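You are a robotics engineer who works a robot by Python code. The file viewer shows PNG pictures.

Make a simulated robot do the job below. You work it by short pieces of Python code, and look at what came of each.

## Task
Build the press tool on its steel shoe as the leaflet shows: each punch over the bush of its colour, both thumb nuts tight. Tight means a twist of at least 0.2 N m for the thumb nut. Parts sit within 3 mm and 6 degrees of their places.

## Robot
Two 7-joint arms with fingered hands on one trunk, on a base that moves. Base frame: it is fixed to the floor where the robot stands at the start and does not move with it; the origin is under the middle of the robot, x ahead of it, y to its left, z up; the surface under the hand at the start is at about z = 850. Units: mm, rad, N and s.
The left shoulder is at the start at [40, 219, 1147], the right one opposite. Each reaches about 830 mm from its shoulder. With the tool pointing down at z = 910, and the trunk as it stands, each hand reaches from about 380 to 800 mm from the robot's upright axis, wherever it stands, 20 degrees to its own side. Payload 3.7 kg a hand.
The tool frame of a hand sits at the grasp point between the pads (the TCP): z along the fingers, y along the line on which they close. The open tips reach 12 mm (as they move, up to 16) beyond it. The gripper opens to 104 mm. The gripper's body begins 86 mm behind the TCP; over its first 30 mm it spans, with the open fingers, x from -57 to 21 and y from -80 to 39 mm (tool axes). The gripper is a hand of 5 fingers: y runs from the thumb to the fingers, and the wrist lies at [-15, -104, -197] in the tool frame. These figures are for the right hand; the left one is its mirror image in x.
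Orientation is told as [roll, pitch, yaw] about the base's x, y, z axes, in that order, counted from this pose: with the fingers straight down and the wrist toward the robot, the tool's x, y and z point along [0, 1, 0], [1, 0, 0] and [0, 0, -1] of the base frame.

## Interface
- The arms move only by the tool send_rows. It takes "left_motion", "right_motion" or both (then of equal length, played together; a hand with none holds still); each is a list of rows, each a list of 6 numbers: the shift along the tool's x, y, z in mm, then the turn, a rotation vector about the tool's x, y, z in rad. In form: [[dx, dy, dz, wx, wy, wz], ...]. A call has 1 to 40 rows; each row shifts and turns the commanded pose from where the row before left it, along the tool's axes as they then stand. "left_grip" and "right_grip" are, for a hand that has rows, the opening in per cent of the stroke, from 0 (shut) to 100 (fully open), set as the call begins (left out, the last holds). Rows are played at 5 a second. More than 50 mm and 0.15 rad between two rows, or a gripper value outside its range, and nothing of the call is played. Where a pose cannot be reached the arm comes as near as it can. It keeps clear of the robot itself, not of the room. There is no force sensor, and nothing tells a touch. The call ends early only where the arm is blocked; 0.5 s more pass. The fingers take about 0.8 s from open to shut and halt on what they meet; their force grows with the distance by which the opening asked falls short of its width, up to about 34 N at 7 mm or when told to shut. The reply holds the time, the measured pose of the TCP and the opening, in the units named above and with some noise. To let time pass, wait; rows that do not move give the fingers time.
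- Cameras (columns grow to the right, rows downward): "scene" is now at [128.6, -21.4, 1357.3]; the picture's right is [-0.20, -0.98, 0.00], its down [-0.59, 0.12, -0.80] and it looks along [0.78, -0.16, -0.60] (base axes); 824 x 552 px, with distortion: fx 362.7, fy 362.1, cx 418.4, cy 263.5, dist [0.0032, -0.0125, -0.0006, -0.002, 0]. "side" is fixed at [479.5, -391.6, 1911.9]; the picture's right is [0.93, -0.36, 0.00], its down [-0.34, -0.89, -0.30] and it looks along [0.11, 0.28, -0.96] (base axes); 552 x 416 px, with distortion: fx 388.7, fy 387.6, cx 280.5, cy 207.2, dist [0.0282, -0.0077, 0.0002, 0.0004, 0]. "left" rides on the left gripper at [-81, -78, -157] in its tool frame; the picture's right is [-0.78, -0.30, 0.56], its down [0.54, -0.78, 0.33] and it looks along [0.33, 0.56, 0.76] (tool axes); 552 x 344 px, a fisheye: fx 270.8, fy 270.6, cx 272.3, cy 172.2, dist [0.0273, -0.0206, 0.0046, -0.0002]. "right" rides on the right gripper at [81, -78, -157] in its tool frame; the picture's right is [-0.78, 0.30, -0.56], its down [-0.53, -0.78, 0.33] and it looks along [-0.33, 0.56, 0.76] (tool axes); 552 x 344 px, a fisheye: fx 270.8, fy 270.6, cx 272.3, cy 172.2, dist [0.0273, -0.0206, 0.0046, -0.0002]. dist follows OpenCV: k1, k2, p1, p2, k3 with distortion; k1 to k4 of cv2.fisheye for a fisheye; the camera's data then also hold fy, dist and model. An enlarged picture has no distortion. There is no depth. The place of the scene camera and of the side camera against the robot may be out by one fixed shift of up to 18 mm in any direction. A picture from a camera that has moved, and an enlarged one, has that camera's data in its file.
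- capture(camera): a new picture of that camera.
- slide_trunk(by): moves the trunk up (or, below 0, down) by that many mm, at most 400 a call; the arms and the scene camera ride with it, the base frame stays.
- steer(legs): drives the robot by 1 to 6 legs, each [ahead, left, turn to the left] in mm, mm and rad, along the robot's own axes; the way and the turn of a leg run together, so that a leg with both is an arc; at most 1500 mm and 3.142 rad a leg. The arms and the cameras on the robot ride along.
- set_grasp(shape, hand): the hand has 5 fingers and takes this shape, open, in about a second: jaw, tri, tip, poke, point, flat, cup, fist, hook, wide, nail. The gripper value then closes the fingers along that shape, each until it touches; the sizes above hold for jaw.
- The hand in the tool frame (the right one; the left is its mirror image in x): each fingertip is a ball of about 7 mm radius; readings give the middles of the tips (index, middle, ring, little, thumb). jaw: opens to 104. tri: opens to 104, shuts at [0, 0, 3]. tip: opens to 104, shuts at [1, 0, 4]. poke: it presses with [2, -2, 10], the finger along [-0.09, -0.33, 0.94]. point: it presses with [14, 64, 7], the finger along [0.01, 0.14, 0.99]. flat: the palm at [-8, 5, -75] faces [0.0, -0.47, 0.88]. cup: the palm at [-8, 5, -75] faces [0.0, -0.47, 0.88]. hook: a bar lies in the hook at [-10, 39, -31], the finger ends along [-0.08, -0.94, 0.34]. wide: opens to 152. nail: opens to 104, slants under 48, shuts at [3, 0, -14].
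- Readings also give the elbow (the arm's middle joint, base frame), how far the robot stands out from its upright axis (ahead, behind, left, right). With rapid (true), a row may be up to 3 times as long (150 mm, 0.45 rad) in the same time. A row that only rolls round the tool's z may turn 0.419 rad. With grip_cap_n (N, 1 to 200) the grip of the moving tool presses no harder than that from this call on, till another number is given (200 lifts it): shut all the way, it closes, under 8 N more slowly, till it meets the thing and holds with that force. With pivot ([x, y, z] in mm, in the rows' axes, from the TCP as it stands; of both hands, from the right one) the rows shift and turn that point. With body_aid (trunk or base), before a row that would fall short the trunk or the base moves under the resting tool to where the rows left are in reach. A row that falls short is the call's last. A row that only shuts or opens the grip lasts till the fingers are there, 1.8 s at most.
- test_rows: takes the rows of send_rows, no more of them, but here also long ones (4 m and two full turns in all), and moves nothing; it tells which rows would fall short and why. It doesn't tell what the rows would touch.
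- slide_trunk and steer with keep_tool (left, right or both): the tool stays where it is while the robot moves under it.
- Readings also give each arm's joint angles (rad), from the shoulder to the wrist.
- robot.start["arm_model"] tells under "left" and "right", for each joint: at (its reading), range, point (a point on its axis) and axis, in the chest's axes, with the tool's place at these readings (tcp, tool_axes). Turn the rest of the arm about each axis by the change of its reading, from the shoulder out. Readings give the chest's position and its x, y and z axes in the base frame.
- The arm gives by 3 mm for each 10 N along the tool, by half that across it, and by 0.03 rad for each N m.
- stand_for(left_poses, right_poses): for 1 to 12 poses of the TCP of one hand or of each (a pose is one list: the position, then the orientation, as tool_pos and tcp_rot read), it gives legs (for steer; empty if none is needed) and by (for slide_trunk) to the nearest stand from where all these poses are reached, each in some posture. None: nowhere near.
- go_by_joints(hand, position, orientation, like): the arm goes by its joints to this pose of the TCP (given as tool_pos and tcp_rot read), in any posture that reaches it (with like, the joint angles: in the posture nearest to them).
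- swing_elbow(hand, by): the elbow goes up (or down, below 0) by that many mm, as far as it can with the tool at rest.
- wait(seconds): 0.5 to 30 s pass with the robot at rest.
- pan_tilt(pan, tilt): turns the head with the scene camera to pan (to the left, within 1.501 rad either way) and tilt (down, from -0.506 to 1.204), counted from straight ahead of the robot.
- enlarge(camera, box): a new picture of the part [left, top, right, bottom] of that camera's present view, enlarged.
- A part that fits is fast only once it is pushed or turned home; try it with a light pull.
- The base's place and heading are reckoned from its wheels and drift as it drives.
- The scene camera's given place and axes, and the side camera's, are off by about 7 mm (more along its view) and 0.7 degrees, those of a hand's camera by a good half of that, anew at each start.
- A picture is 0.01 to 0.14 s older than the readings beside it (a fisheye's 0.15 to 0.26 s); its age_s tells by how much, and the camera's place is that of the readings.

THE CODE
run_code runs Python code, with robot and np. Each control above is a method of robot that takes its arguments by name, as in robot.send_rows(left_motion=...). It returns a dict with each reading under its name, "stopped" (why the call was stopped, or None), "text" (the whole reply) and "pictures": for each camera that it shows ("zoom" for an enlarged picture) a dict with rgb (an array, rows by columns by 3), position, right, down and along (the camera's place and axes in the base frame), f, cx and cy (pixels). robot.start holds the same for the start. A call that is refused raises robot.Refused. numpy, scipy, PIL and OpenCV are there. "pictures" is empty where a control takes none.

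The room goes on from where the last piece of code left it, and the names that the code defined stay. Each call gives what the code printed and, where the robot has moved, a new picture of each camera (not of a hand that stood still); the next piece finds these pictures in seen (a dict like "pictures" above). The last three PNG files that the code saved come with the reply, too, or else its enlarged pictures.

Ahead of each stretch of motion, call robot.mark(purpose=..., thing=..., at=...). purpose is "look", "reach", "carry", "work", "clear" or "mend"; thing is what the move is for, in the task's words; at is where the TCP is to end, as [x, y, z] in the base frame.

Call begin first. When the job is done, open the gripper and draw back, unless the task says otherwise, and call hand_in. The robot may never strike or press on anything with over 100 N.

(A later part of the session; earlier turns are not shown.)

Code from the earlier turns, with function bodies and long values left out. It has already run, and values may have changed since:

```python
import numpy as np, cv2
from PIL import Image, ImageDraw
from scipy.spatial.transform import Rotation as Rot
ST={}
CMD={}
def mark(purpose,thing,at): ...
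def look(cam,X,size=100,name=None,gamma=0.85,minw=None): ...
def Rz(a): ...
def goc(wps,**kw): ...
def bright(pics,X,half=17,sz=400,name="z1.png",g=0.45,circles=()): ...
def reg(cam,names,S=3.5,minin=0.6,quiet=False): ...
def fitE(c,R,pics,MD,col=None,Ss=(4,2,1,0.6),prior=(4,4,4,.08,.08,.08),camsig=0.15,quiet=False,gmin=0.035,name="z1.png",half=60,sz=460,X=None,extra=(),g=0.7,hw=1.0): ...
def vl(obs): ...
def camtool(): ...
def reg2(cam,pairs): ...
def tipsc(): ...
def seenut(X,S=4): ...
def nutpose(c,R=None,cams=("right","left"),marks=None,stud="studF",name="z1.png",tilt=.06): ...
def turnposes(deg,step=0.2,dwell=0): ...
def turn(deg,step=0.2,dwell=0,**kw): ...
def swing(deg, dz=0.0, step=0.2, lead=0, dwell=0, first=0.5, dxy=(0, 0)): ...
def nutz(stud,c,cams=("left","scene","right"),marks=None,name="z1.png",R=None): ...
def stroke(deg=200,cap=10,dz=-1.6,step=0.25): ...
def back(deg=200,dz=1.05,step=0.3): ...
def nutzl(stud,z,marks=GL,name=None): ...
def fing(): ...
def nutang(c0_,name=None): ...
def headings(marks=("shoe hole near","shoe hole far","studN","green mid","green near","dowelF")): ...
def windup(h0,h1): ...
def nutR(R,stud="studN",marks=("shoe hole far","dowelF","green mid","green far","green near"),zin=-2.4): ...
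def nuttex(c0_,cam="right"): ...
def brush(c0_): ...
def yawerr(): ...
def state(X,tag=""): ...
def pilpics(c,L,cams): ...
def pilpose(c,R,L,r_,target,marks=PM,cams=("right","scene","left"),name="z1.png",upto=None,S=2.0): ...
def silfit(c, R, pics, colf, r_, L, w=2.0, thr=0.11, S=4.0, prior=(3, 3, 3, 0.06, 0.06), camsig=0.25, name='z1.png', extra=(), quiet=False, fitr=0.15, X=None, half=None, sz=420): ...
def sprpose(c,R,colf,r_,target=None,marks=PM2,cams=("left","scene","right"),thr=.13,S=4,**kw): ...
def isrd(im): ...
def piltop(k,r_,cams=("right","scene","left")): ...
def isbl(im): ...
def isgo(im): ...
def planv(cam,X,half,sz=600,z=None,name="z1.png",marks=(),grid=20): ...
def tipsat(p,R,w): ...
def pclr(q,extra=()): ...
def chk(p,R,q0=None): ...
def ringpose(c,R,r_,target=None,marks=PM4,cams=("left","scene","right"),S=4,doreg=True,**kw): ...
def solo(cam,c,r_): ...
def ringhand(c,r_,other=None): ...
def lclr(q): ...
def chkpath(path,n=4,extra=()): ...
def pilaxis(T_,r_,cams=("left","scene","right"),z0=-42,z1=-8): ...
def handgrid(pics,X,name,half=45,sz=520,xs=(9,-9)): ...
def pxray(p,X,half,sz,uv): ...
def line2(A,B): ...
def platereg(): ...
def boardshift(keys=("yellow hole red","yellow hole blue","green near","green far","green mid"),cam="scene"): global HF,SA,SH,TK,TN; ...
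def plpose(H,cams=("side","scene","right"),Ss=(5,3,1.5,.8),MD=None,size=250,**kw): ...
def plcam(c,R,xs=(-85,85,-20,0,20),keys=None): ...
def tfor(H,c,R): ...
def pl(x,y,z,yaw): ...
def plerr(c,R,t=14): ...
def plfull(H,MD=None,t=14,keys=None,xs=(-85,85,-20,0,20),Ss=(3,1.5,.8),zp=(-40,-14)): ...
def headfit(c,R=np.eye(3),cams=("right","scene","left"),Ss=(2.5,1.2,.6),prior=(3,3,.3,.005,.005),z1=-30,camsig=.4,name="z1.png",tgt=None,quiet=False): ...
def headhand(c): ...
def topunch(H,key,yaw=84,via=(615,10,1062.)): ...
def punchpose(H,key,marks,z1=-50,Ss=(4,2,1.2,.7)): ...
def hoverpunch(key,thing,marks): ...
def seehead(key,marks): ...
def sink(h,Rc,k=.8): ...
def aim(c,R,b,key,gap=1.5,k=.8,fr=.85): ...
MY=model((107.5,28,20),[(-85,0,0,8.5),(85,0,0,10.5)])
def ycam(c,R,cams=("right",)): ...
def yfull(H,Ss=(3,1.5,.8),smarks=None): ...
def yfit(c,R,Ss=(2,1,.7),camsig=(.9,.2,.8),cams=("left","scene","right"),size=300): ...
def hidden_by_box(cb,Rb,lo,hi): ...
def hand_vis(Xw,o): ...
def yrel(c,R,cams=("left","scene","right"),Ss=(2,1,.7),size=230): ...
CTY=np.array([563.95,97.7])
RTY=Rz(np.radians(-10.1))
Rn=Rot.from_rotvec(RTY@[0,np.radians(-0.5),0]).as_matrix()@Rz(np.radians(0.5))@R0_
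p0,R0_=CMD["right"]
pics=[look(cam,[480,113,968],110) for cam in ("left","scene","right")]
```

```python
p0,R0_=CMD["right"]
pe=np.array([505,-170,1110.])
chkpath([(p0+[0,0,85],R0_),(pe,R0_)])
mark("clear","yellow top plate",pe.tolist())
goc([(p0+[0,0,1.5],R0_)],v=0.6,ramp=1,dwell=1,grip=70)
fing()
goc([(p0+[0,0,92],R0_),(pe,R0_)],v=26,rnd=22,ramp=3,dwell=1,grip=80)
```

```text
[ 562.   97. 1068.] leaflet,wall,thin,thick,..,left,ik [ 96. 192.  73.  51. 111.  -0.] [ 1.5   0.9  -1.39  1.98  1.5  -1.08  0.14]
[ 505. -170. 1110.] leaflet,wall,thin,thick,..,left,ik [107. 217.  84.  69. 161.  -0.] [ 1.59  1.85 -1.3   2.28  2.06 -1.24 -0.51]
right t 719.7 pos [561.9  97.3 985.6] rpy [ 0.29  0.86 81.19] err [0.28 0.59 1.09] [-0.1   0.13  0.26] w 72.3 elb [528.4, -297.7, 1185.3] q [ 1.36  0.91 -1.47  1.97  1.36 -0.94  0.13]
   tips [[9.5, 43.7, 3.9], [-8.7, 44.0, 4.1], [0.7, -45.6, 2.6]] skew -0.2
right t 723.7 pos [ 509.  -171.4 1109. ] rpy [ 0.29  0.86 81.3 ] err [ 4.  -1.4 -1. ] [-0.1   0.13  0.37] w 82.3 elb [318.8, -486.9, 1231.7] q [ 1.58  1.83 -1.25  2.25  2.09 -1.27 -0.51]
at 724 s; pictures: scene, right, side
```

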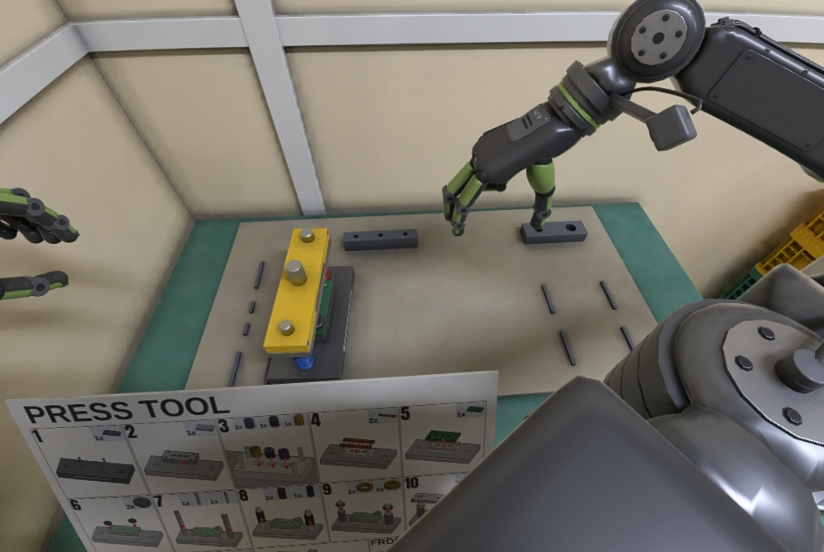

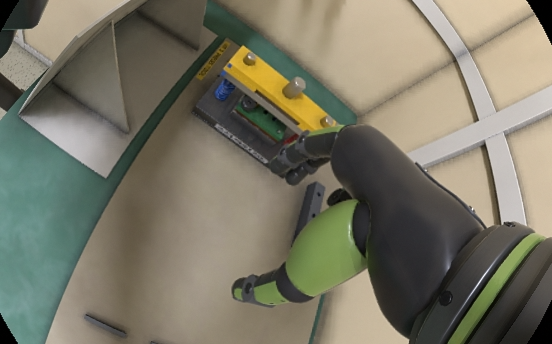

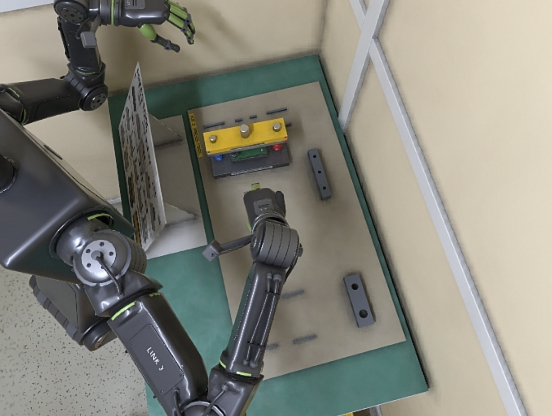

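```python
reg("scene",["thin top","thick top","stand hole a","stand hole b"]); reg("left",["thin top","thick top"]); reg("right",["thin top","thick top"]); reg("side",["thin top","thick top","stand hole a","stand hole b"])
X=np.array([564,97.7,950.])
pics=[look(cam,X,280) for cam in ("left","scene","right","side")]
cF,RF=fitE(np.r_[CTY,987.8],RTY,pics,MY,None,Ss=(2.5,1.5,.8),half=140,sz=420,camsig=.3,X=X)
plerr(cF,RF,t=20)
p=look("right",X,270); a=(255*(p["rgb"]/255.)**0.65).astype(np.uint8); Image.fromarray(a).resize((a.shape[1]*2,a.shape[0]*2),Image.LANCZOS).save("z2.png")
p=look("side",X,270); q_=look("left",X,250)
ims=[Image.fromarray((255*(k["rgb"]/255.)**0.65).astype(np.uint8)).resize((750,int(750*k["rgb"].shape[0]/k["rgb"].shape[1])),Image.LANCZOS) for k in (p,q_)]
o=Image.new("RGB",(1500,max(i.height for i in ims))); o.paste(ims[0],(0,0)); o.paste(ims[1],(750,0)); o.save("z3.png")
```

```text
reg scene [-0.3 -0.2  0.1 -0.2  0.3  1.2] stand hole b:0.13 thin top:0.10 thick top:1.30 stand hole a:0.15
reg left [-0.8 -0.5  1.   0.5 -1.  -0.2] thin top:0.01
reg right no marks
reg side [ 0.1 -0.2  1.6  0.1  1.   0.8] thin top:1.52 thick top:0.17 stand hole a:0.02 stand hole b:0.02
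fitE c [563.93  98.2  988.08] rpy [ 0.37 -0.03 -9.35] sd [0.17 0.17 0.22] [0.07 0.03 0.02] inl ['363/480', '364/393', '249/374', '340/453'] cam [-0.4 -0.4 -0.4 -0.1 -0.3  0.2  0.3  0.  -0.1  0.1  0.7  0.4]
  near hole - pillar [ -0.22  -0.59 -35.57]  far hole - pillar [  0.7    1.7  -35.87]
at 724 s; pictures: z1.png, z2.png, z3.png
```

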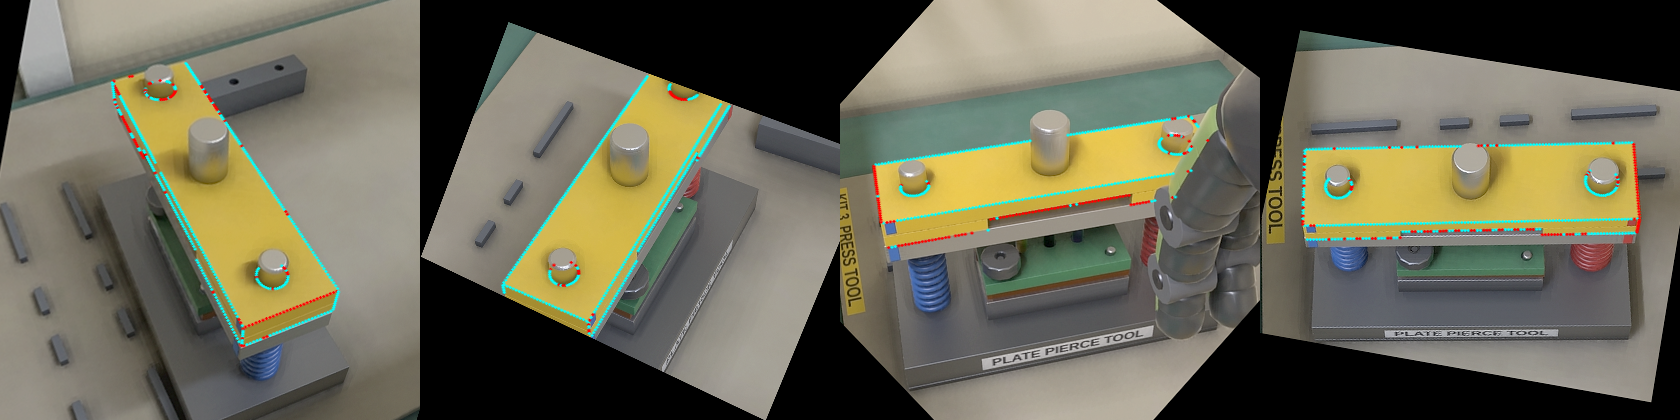

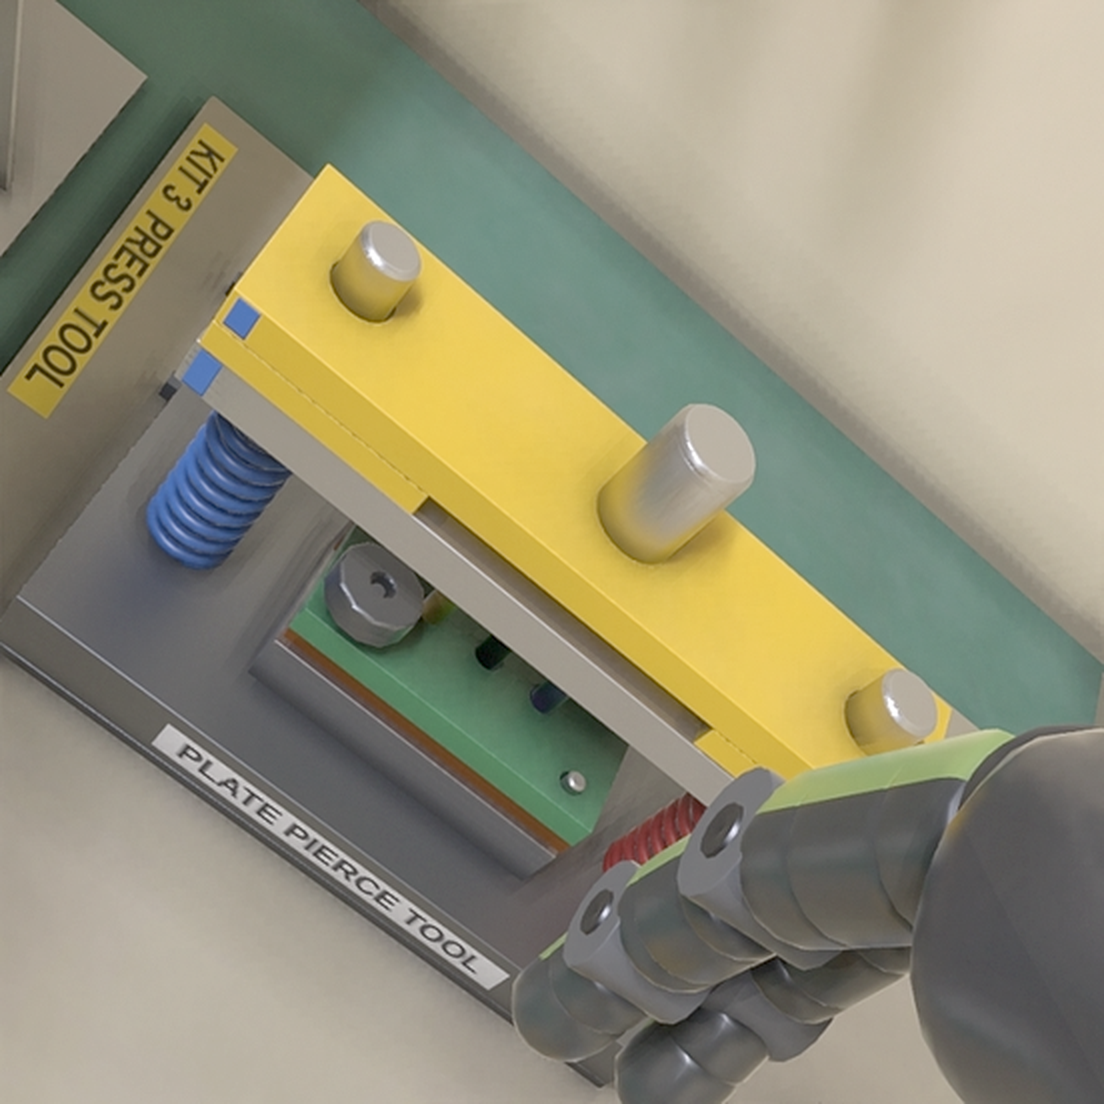

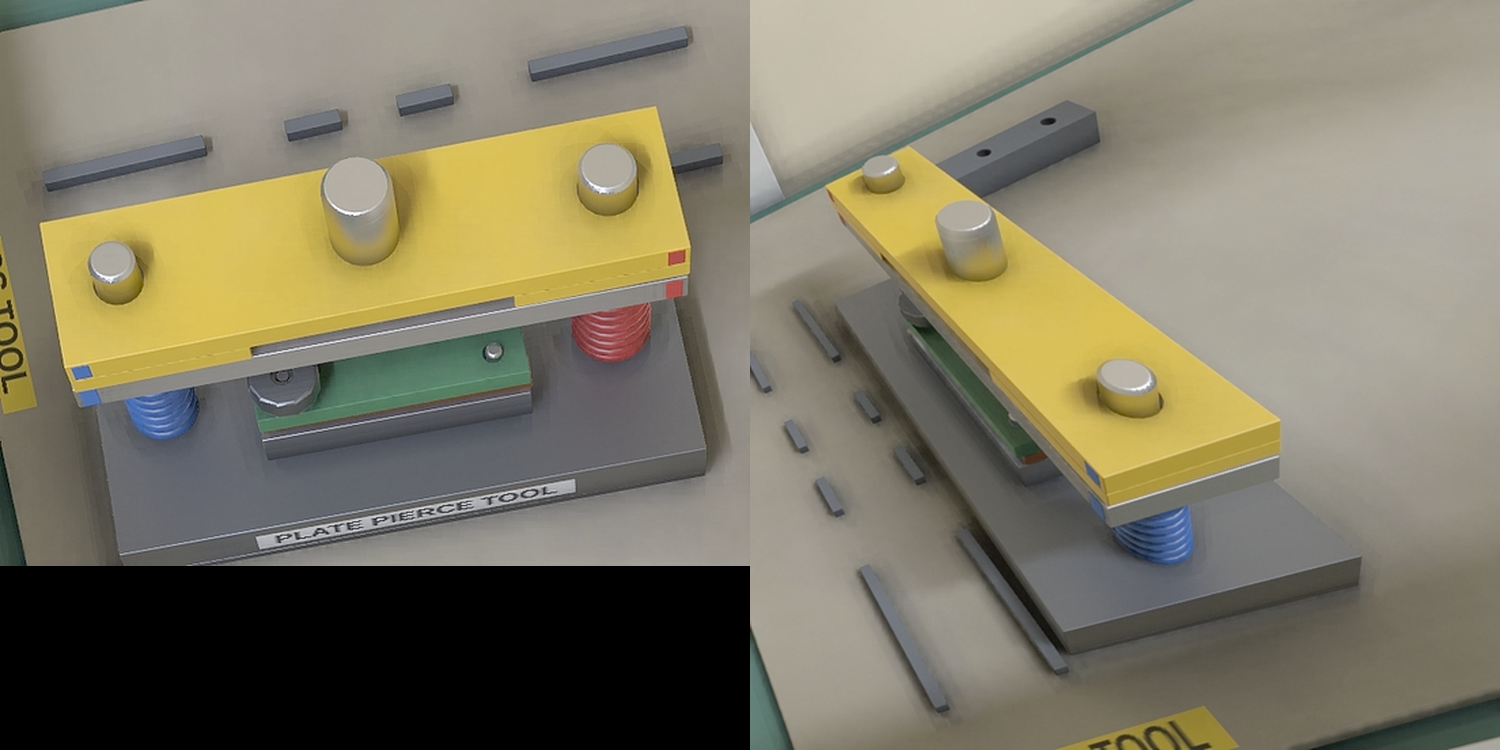

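```python
z=robot.enlarge(camera="scene",box=[0,365,510,552])["pictures"]["zoom"]["rgb"]; Image.fromarray(z).resize((z.shape[1]*2,z.shape[0]*2),Image.LANCZOS).save("z1.png")
z=robot.enlarge(camera="side",box=[100,55,200,260])["pictures"]["zoom"]["rgb"]; Image.fromarray(z).rotate(90,expand=True).resize((1400,int(1400*z.shape[1]/z.shape[0])),Image.LANCZOS).save("z2.png")
z=robot.enlarge(camera="side",box=[150,50,440,400])["pictures"]["zoom"]["rgb"]; Image.fromarray(z).resize((z.shape[1]*2,z.shape[0]*2),Image.LANCZOS).save("z3.png")
print(ST["right_grip_width"],ST["left_grip_width"])
```

```text
82.3 27.9
at 724 s; pictures: z1.png, z2.png, z3.png
```

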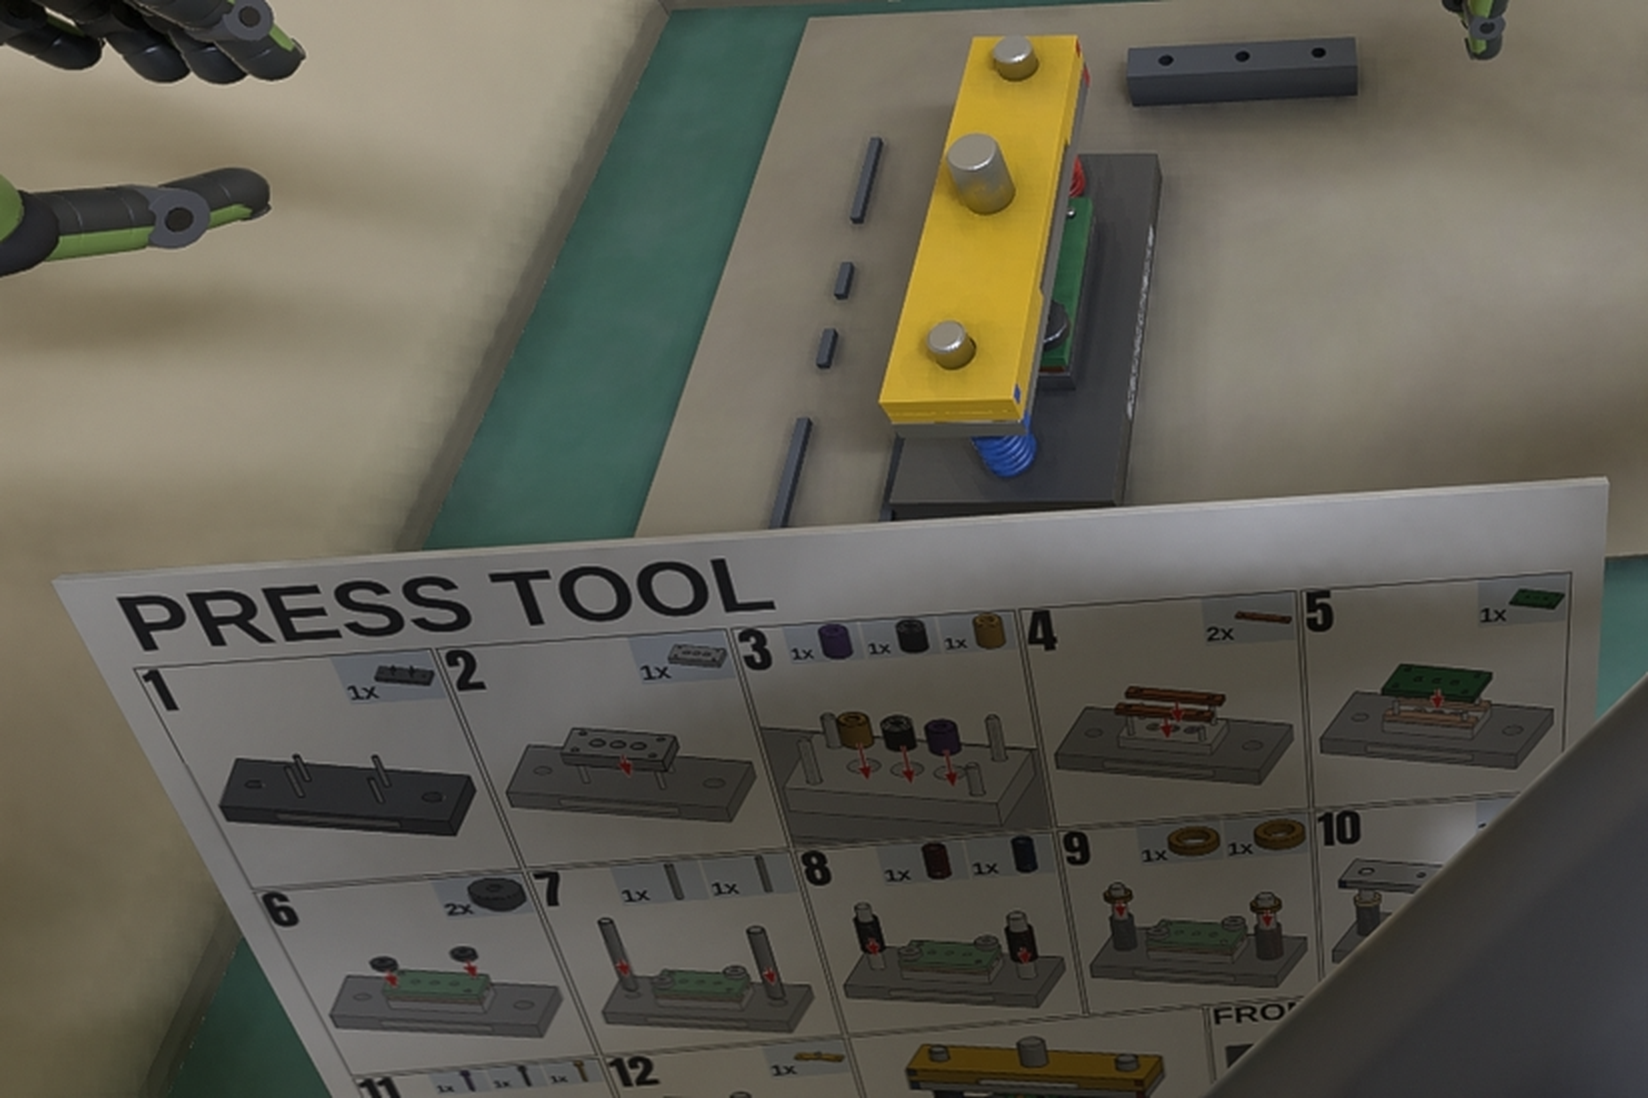

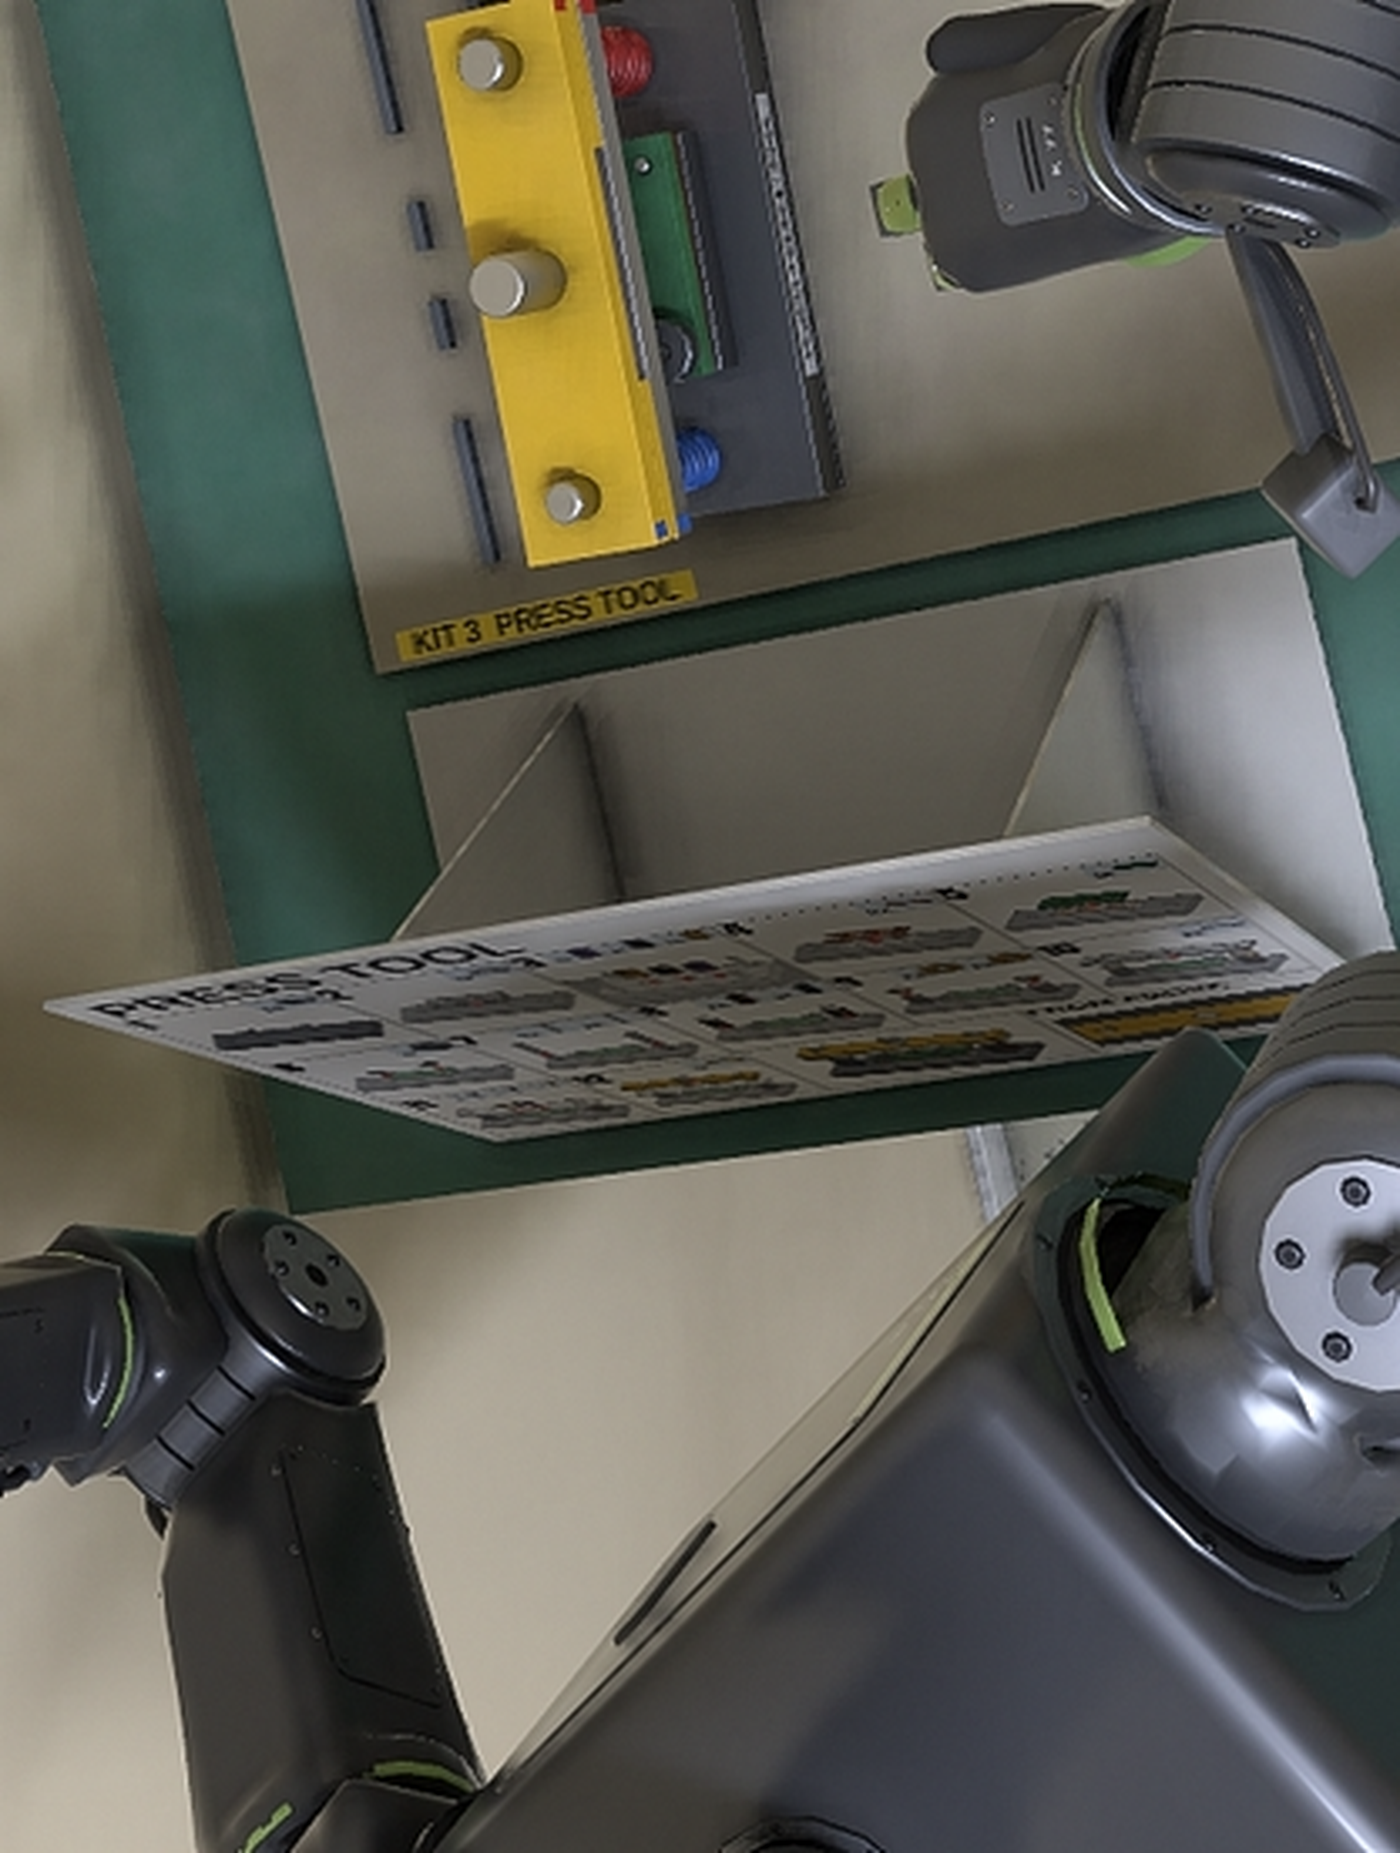

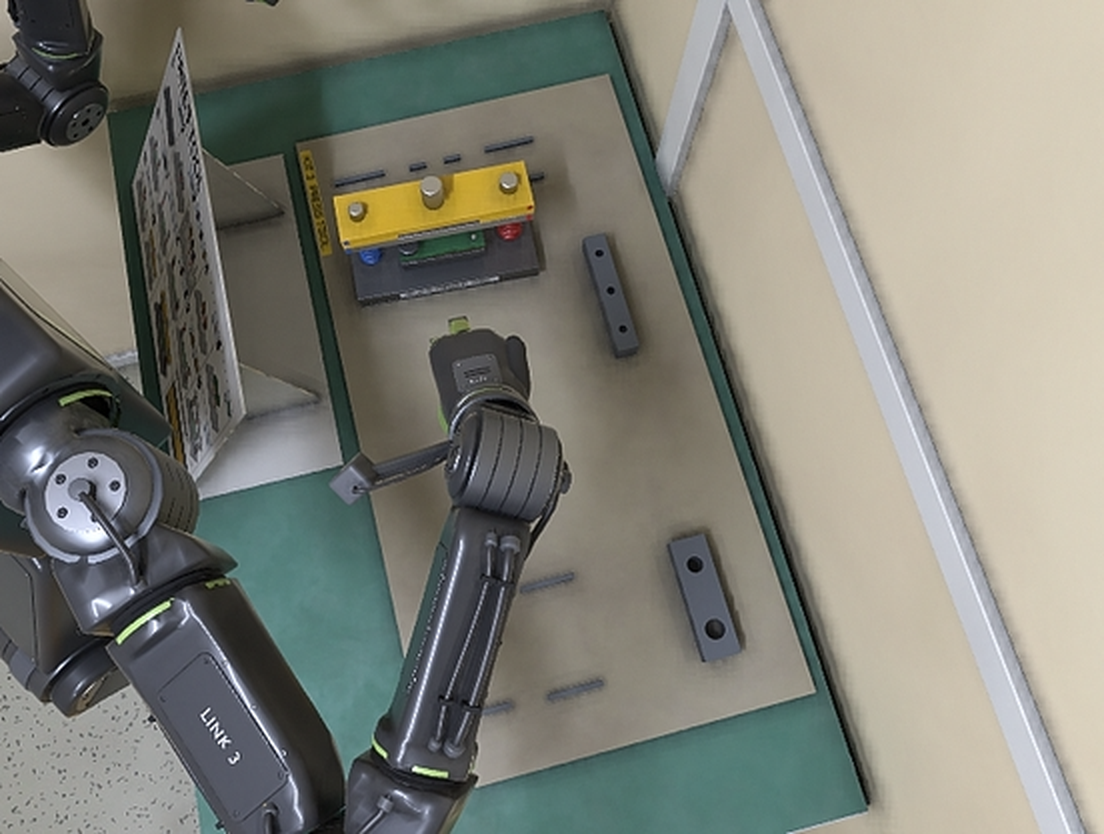

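Request:
hand_in()

```text
Handed in.
```

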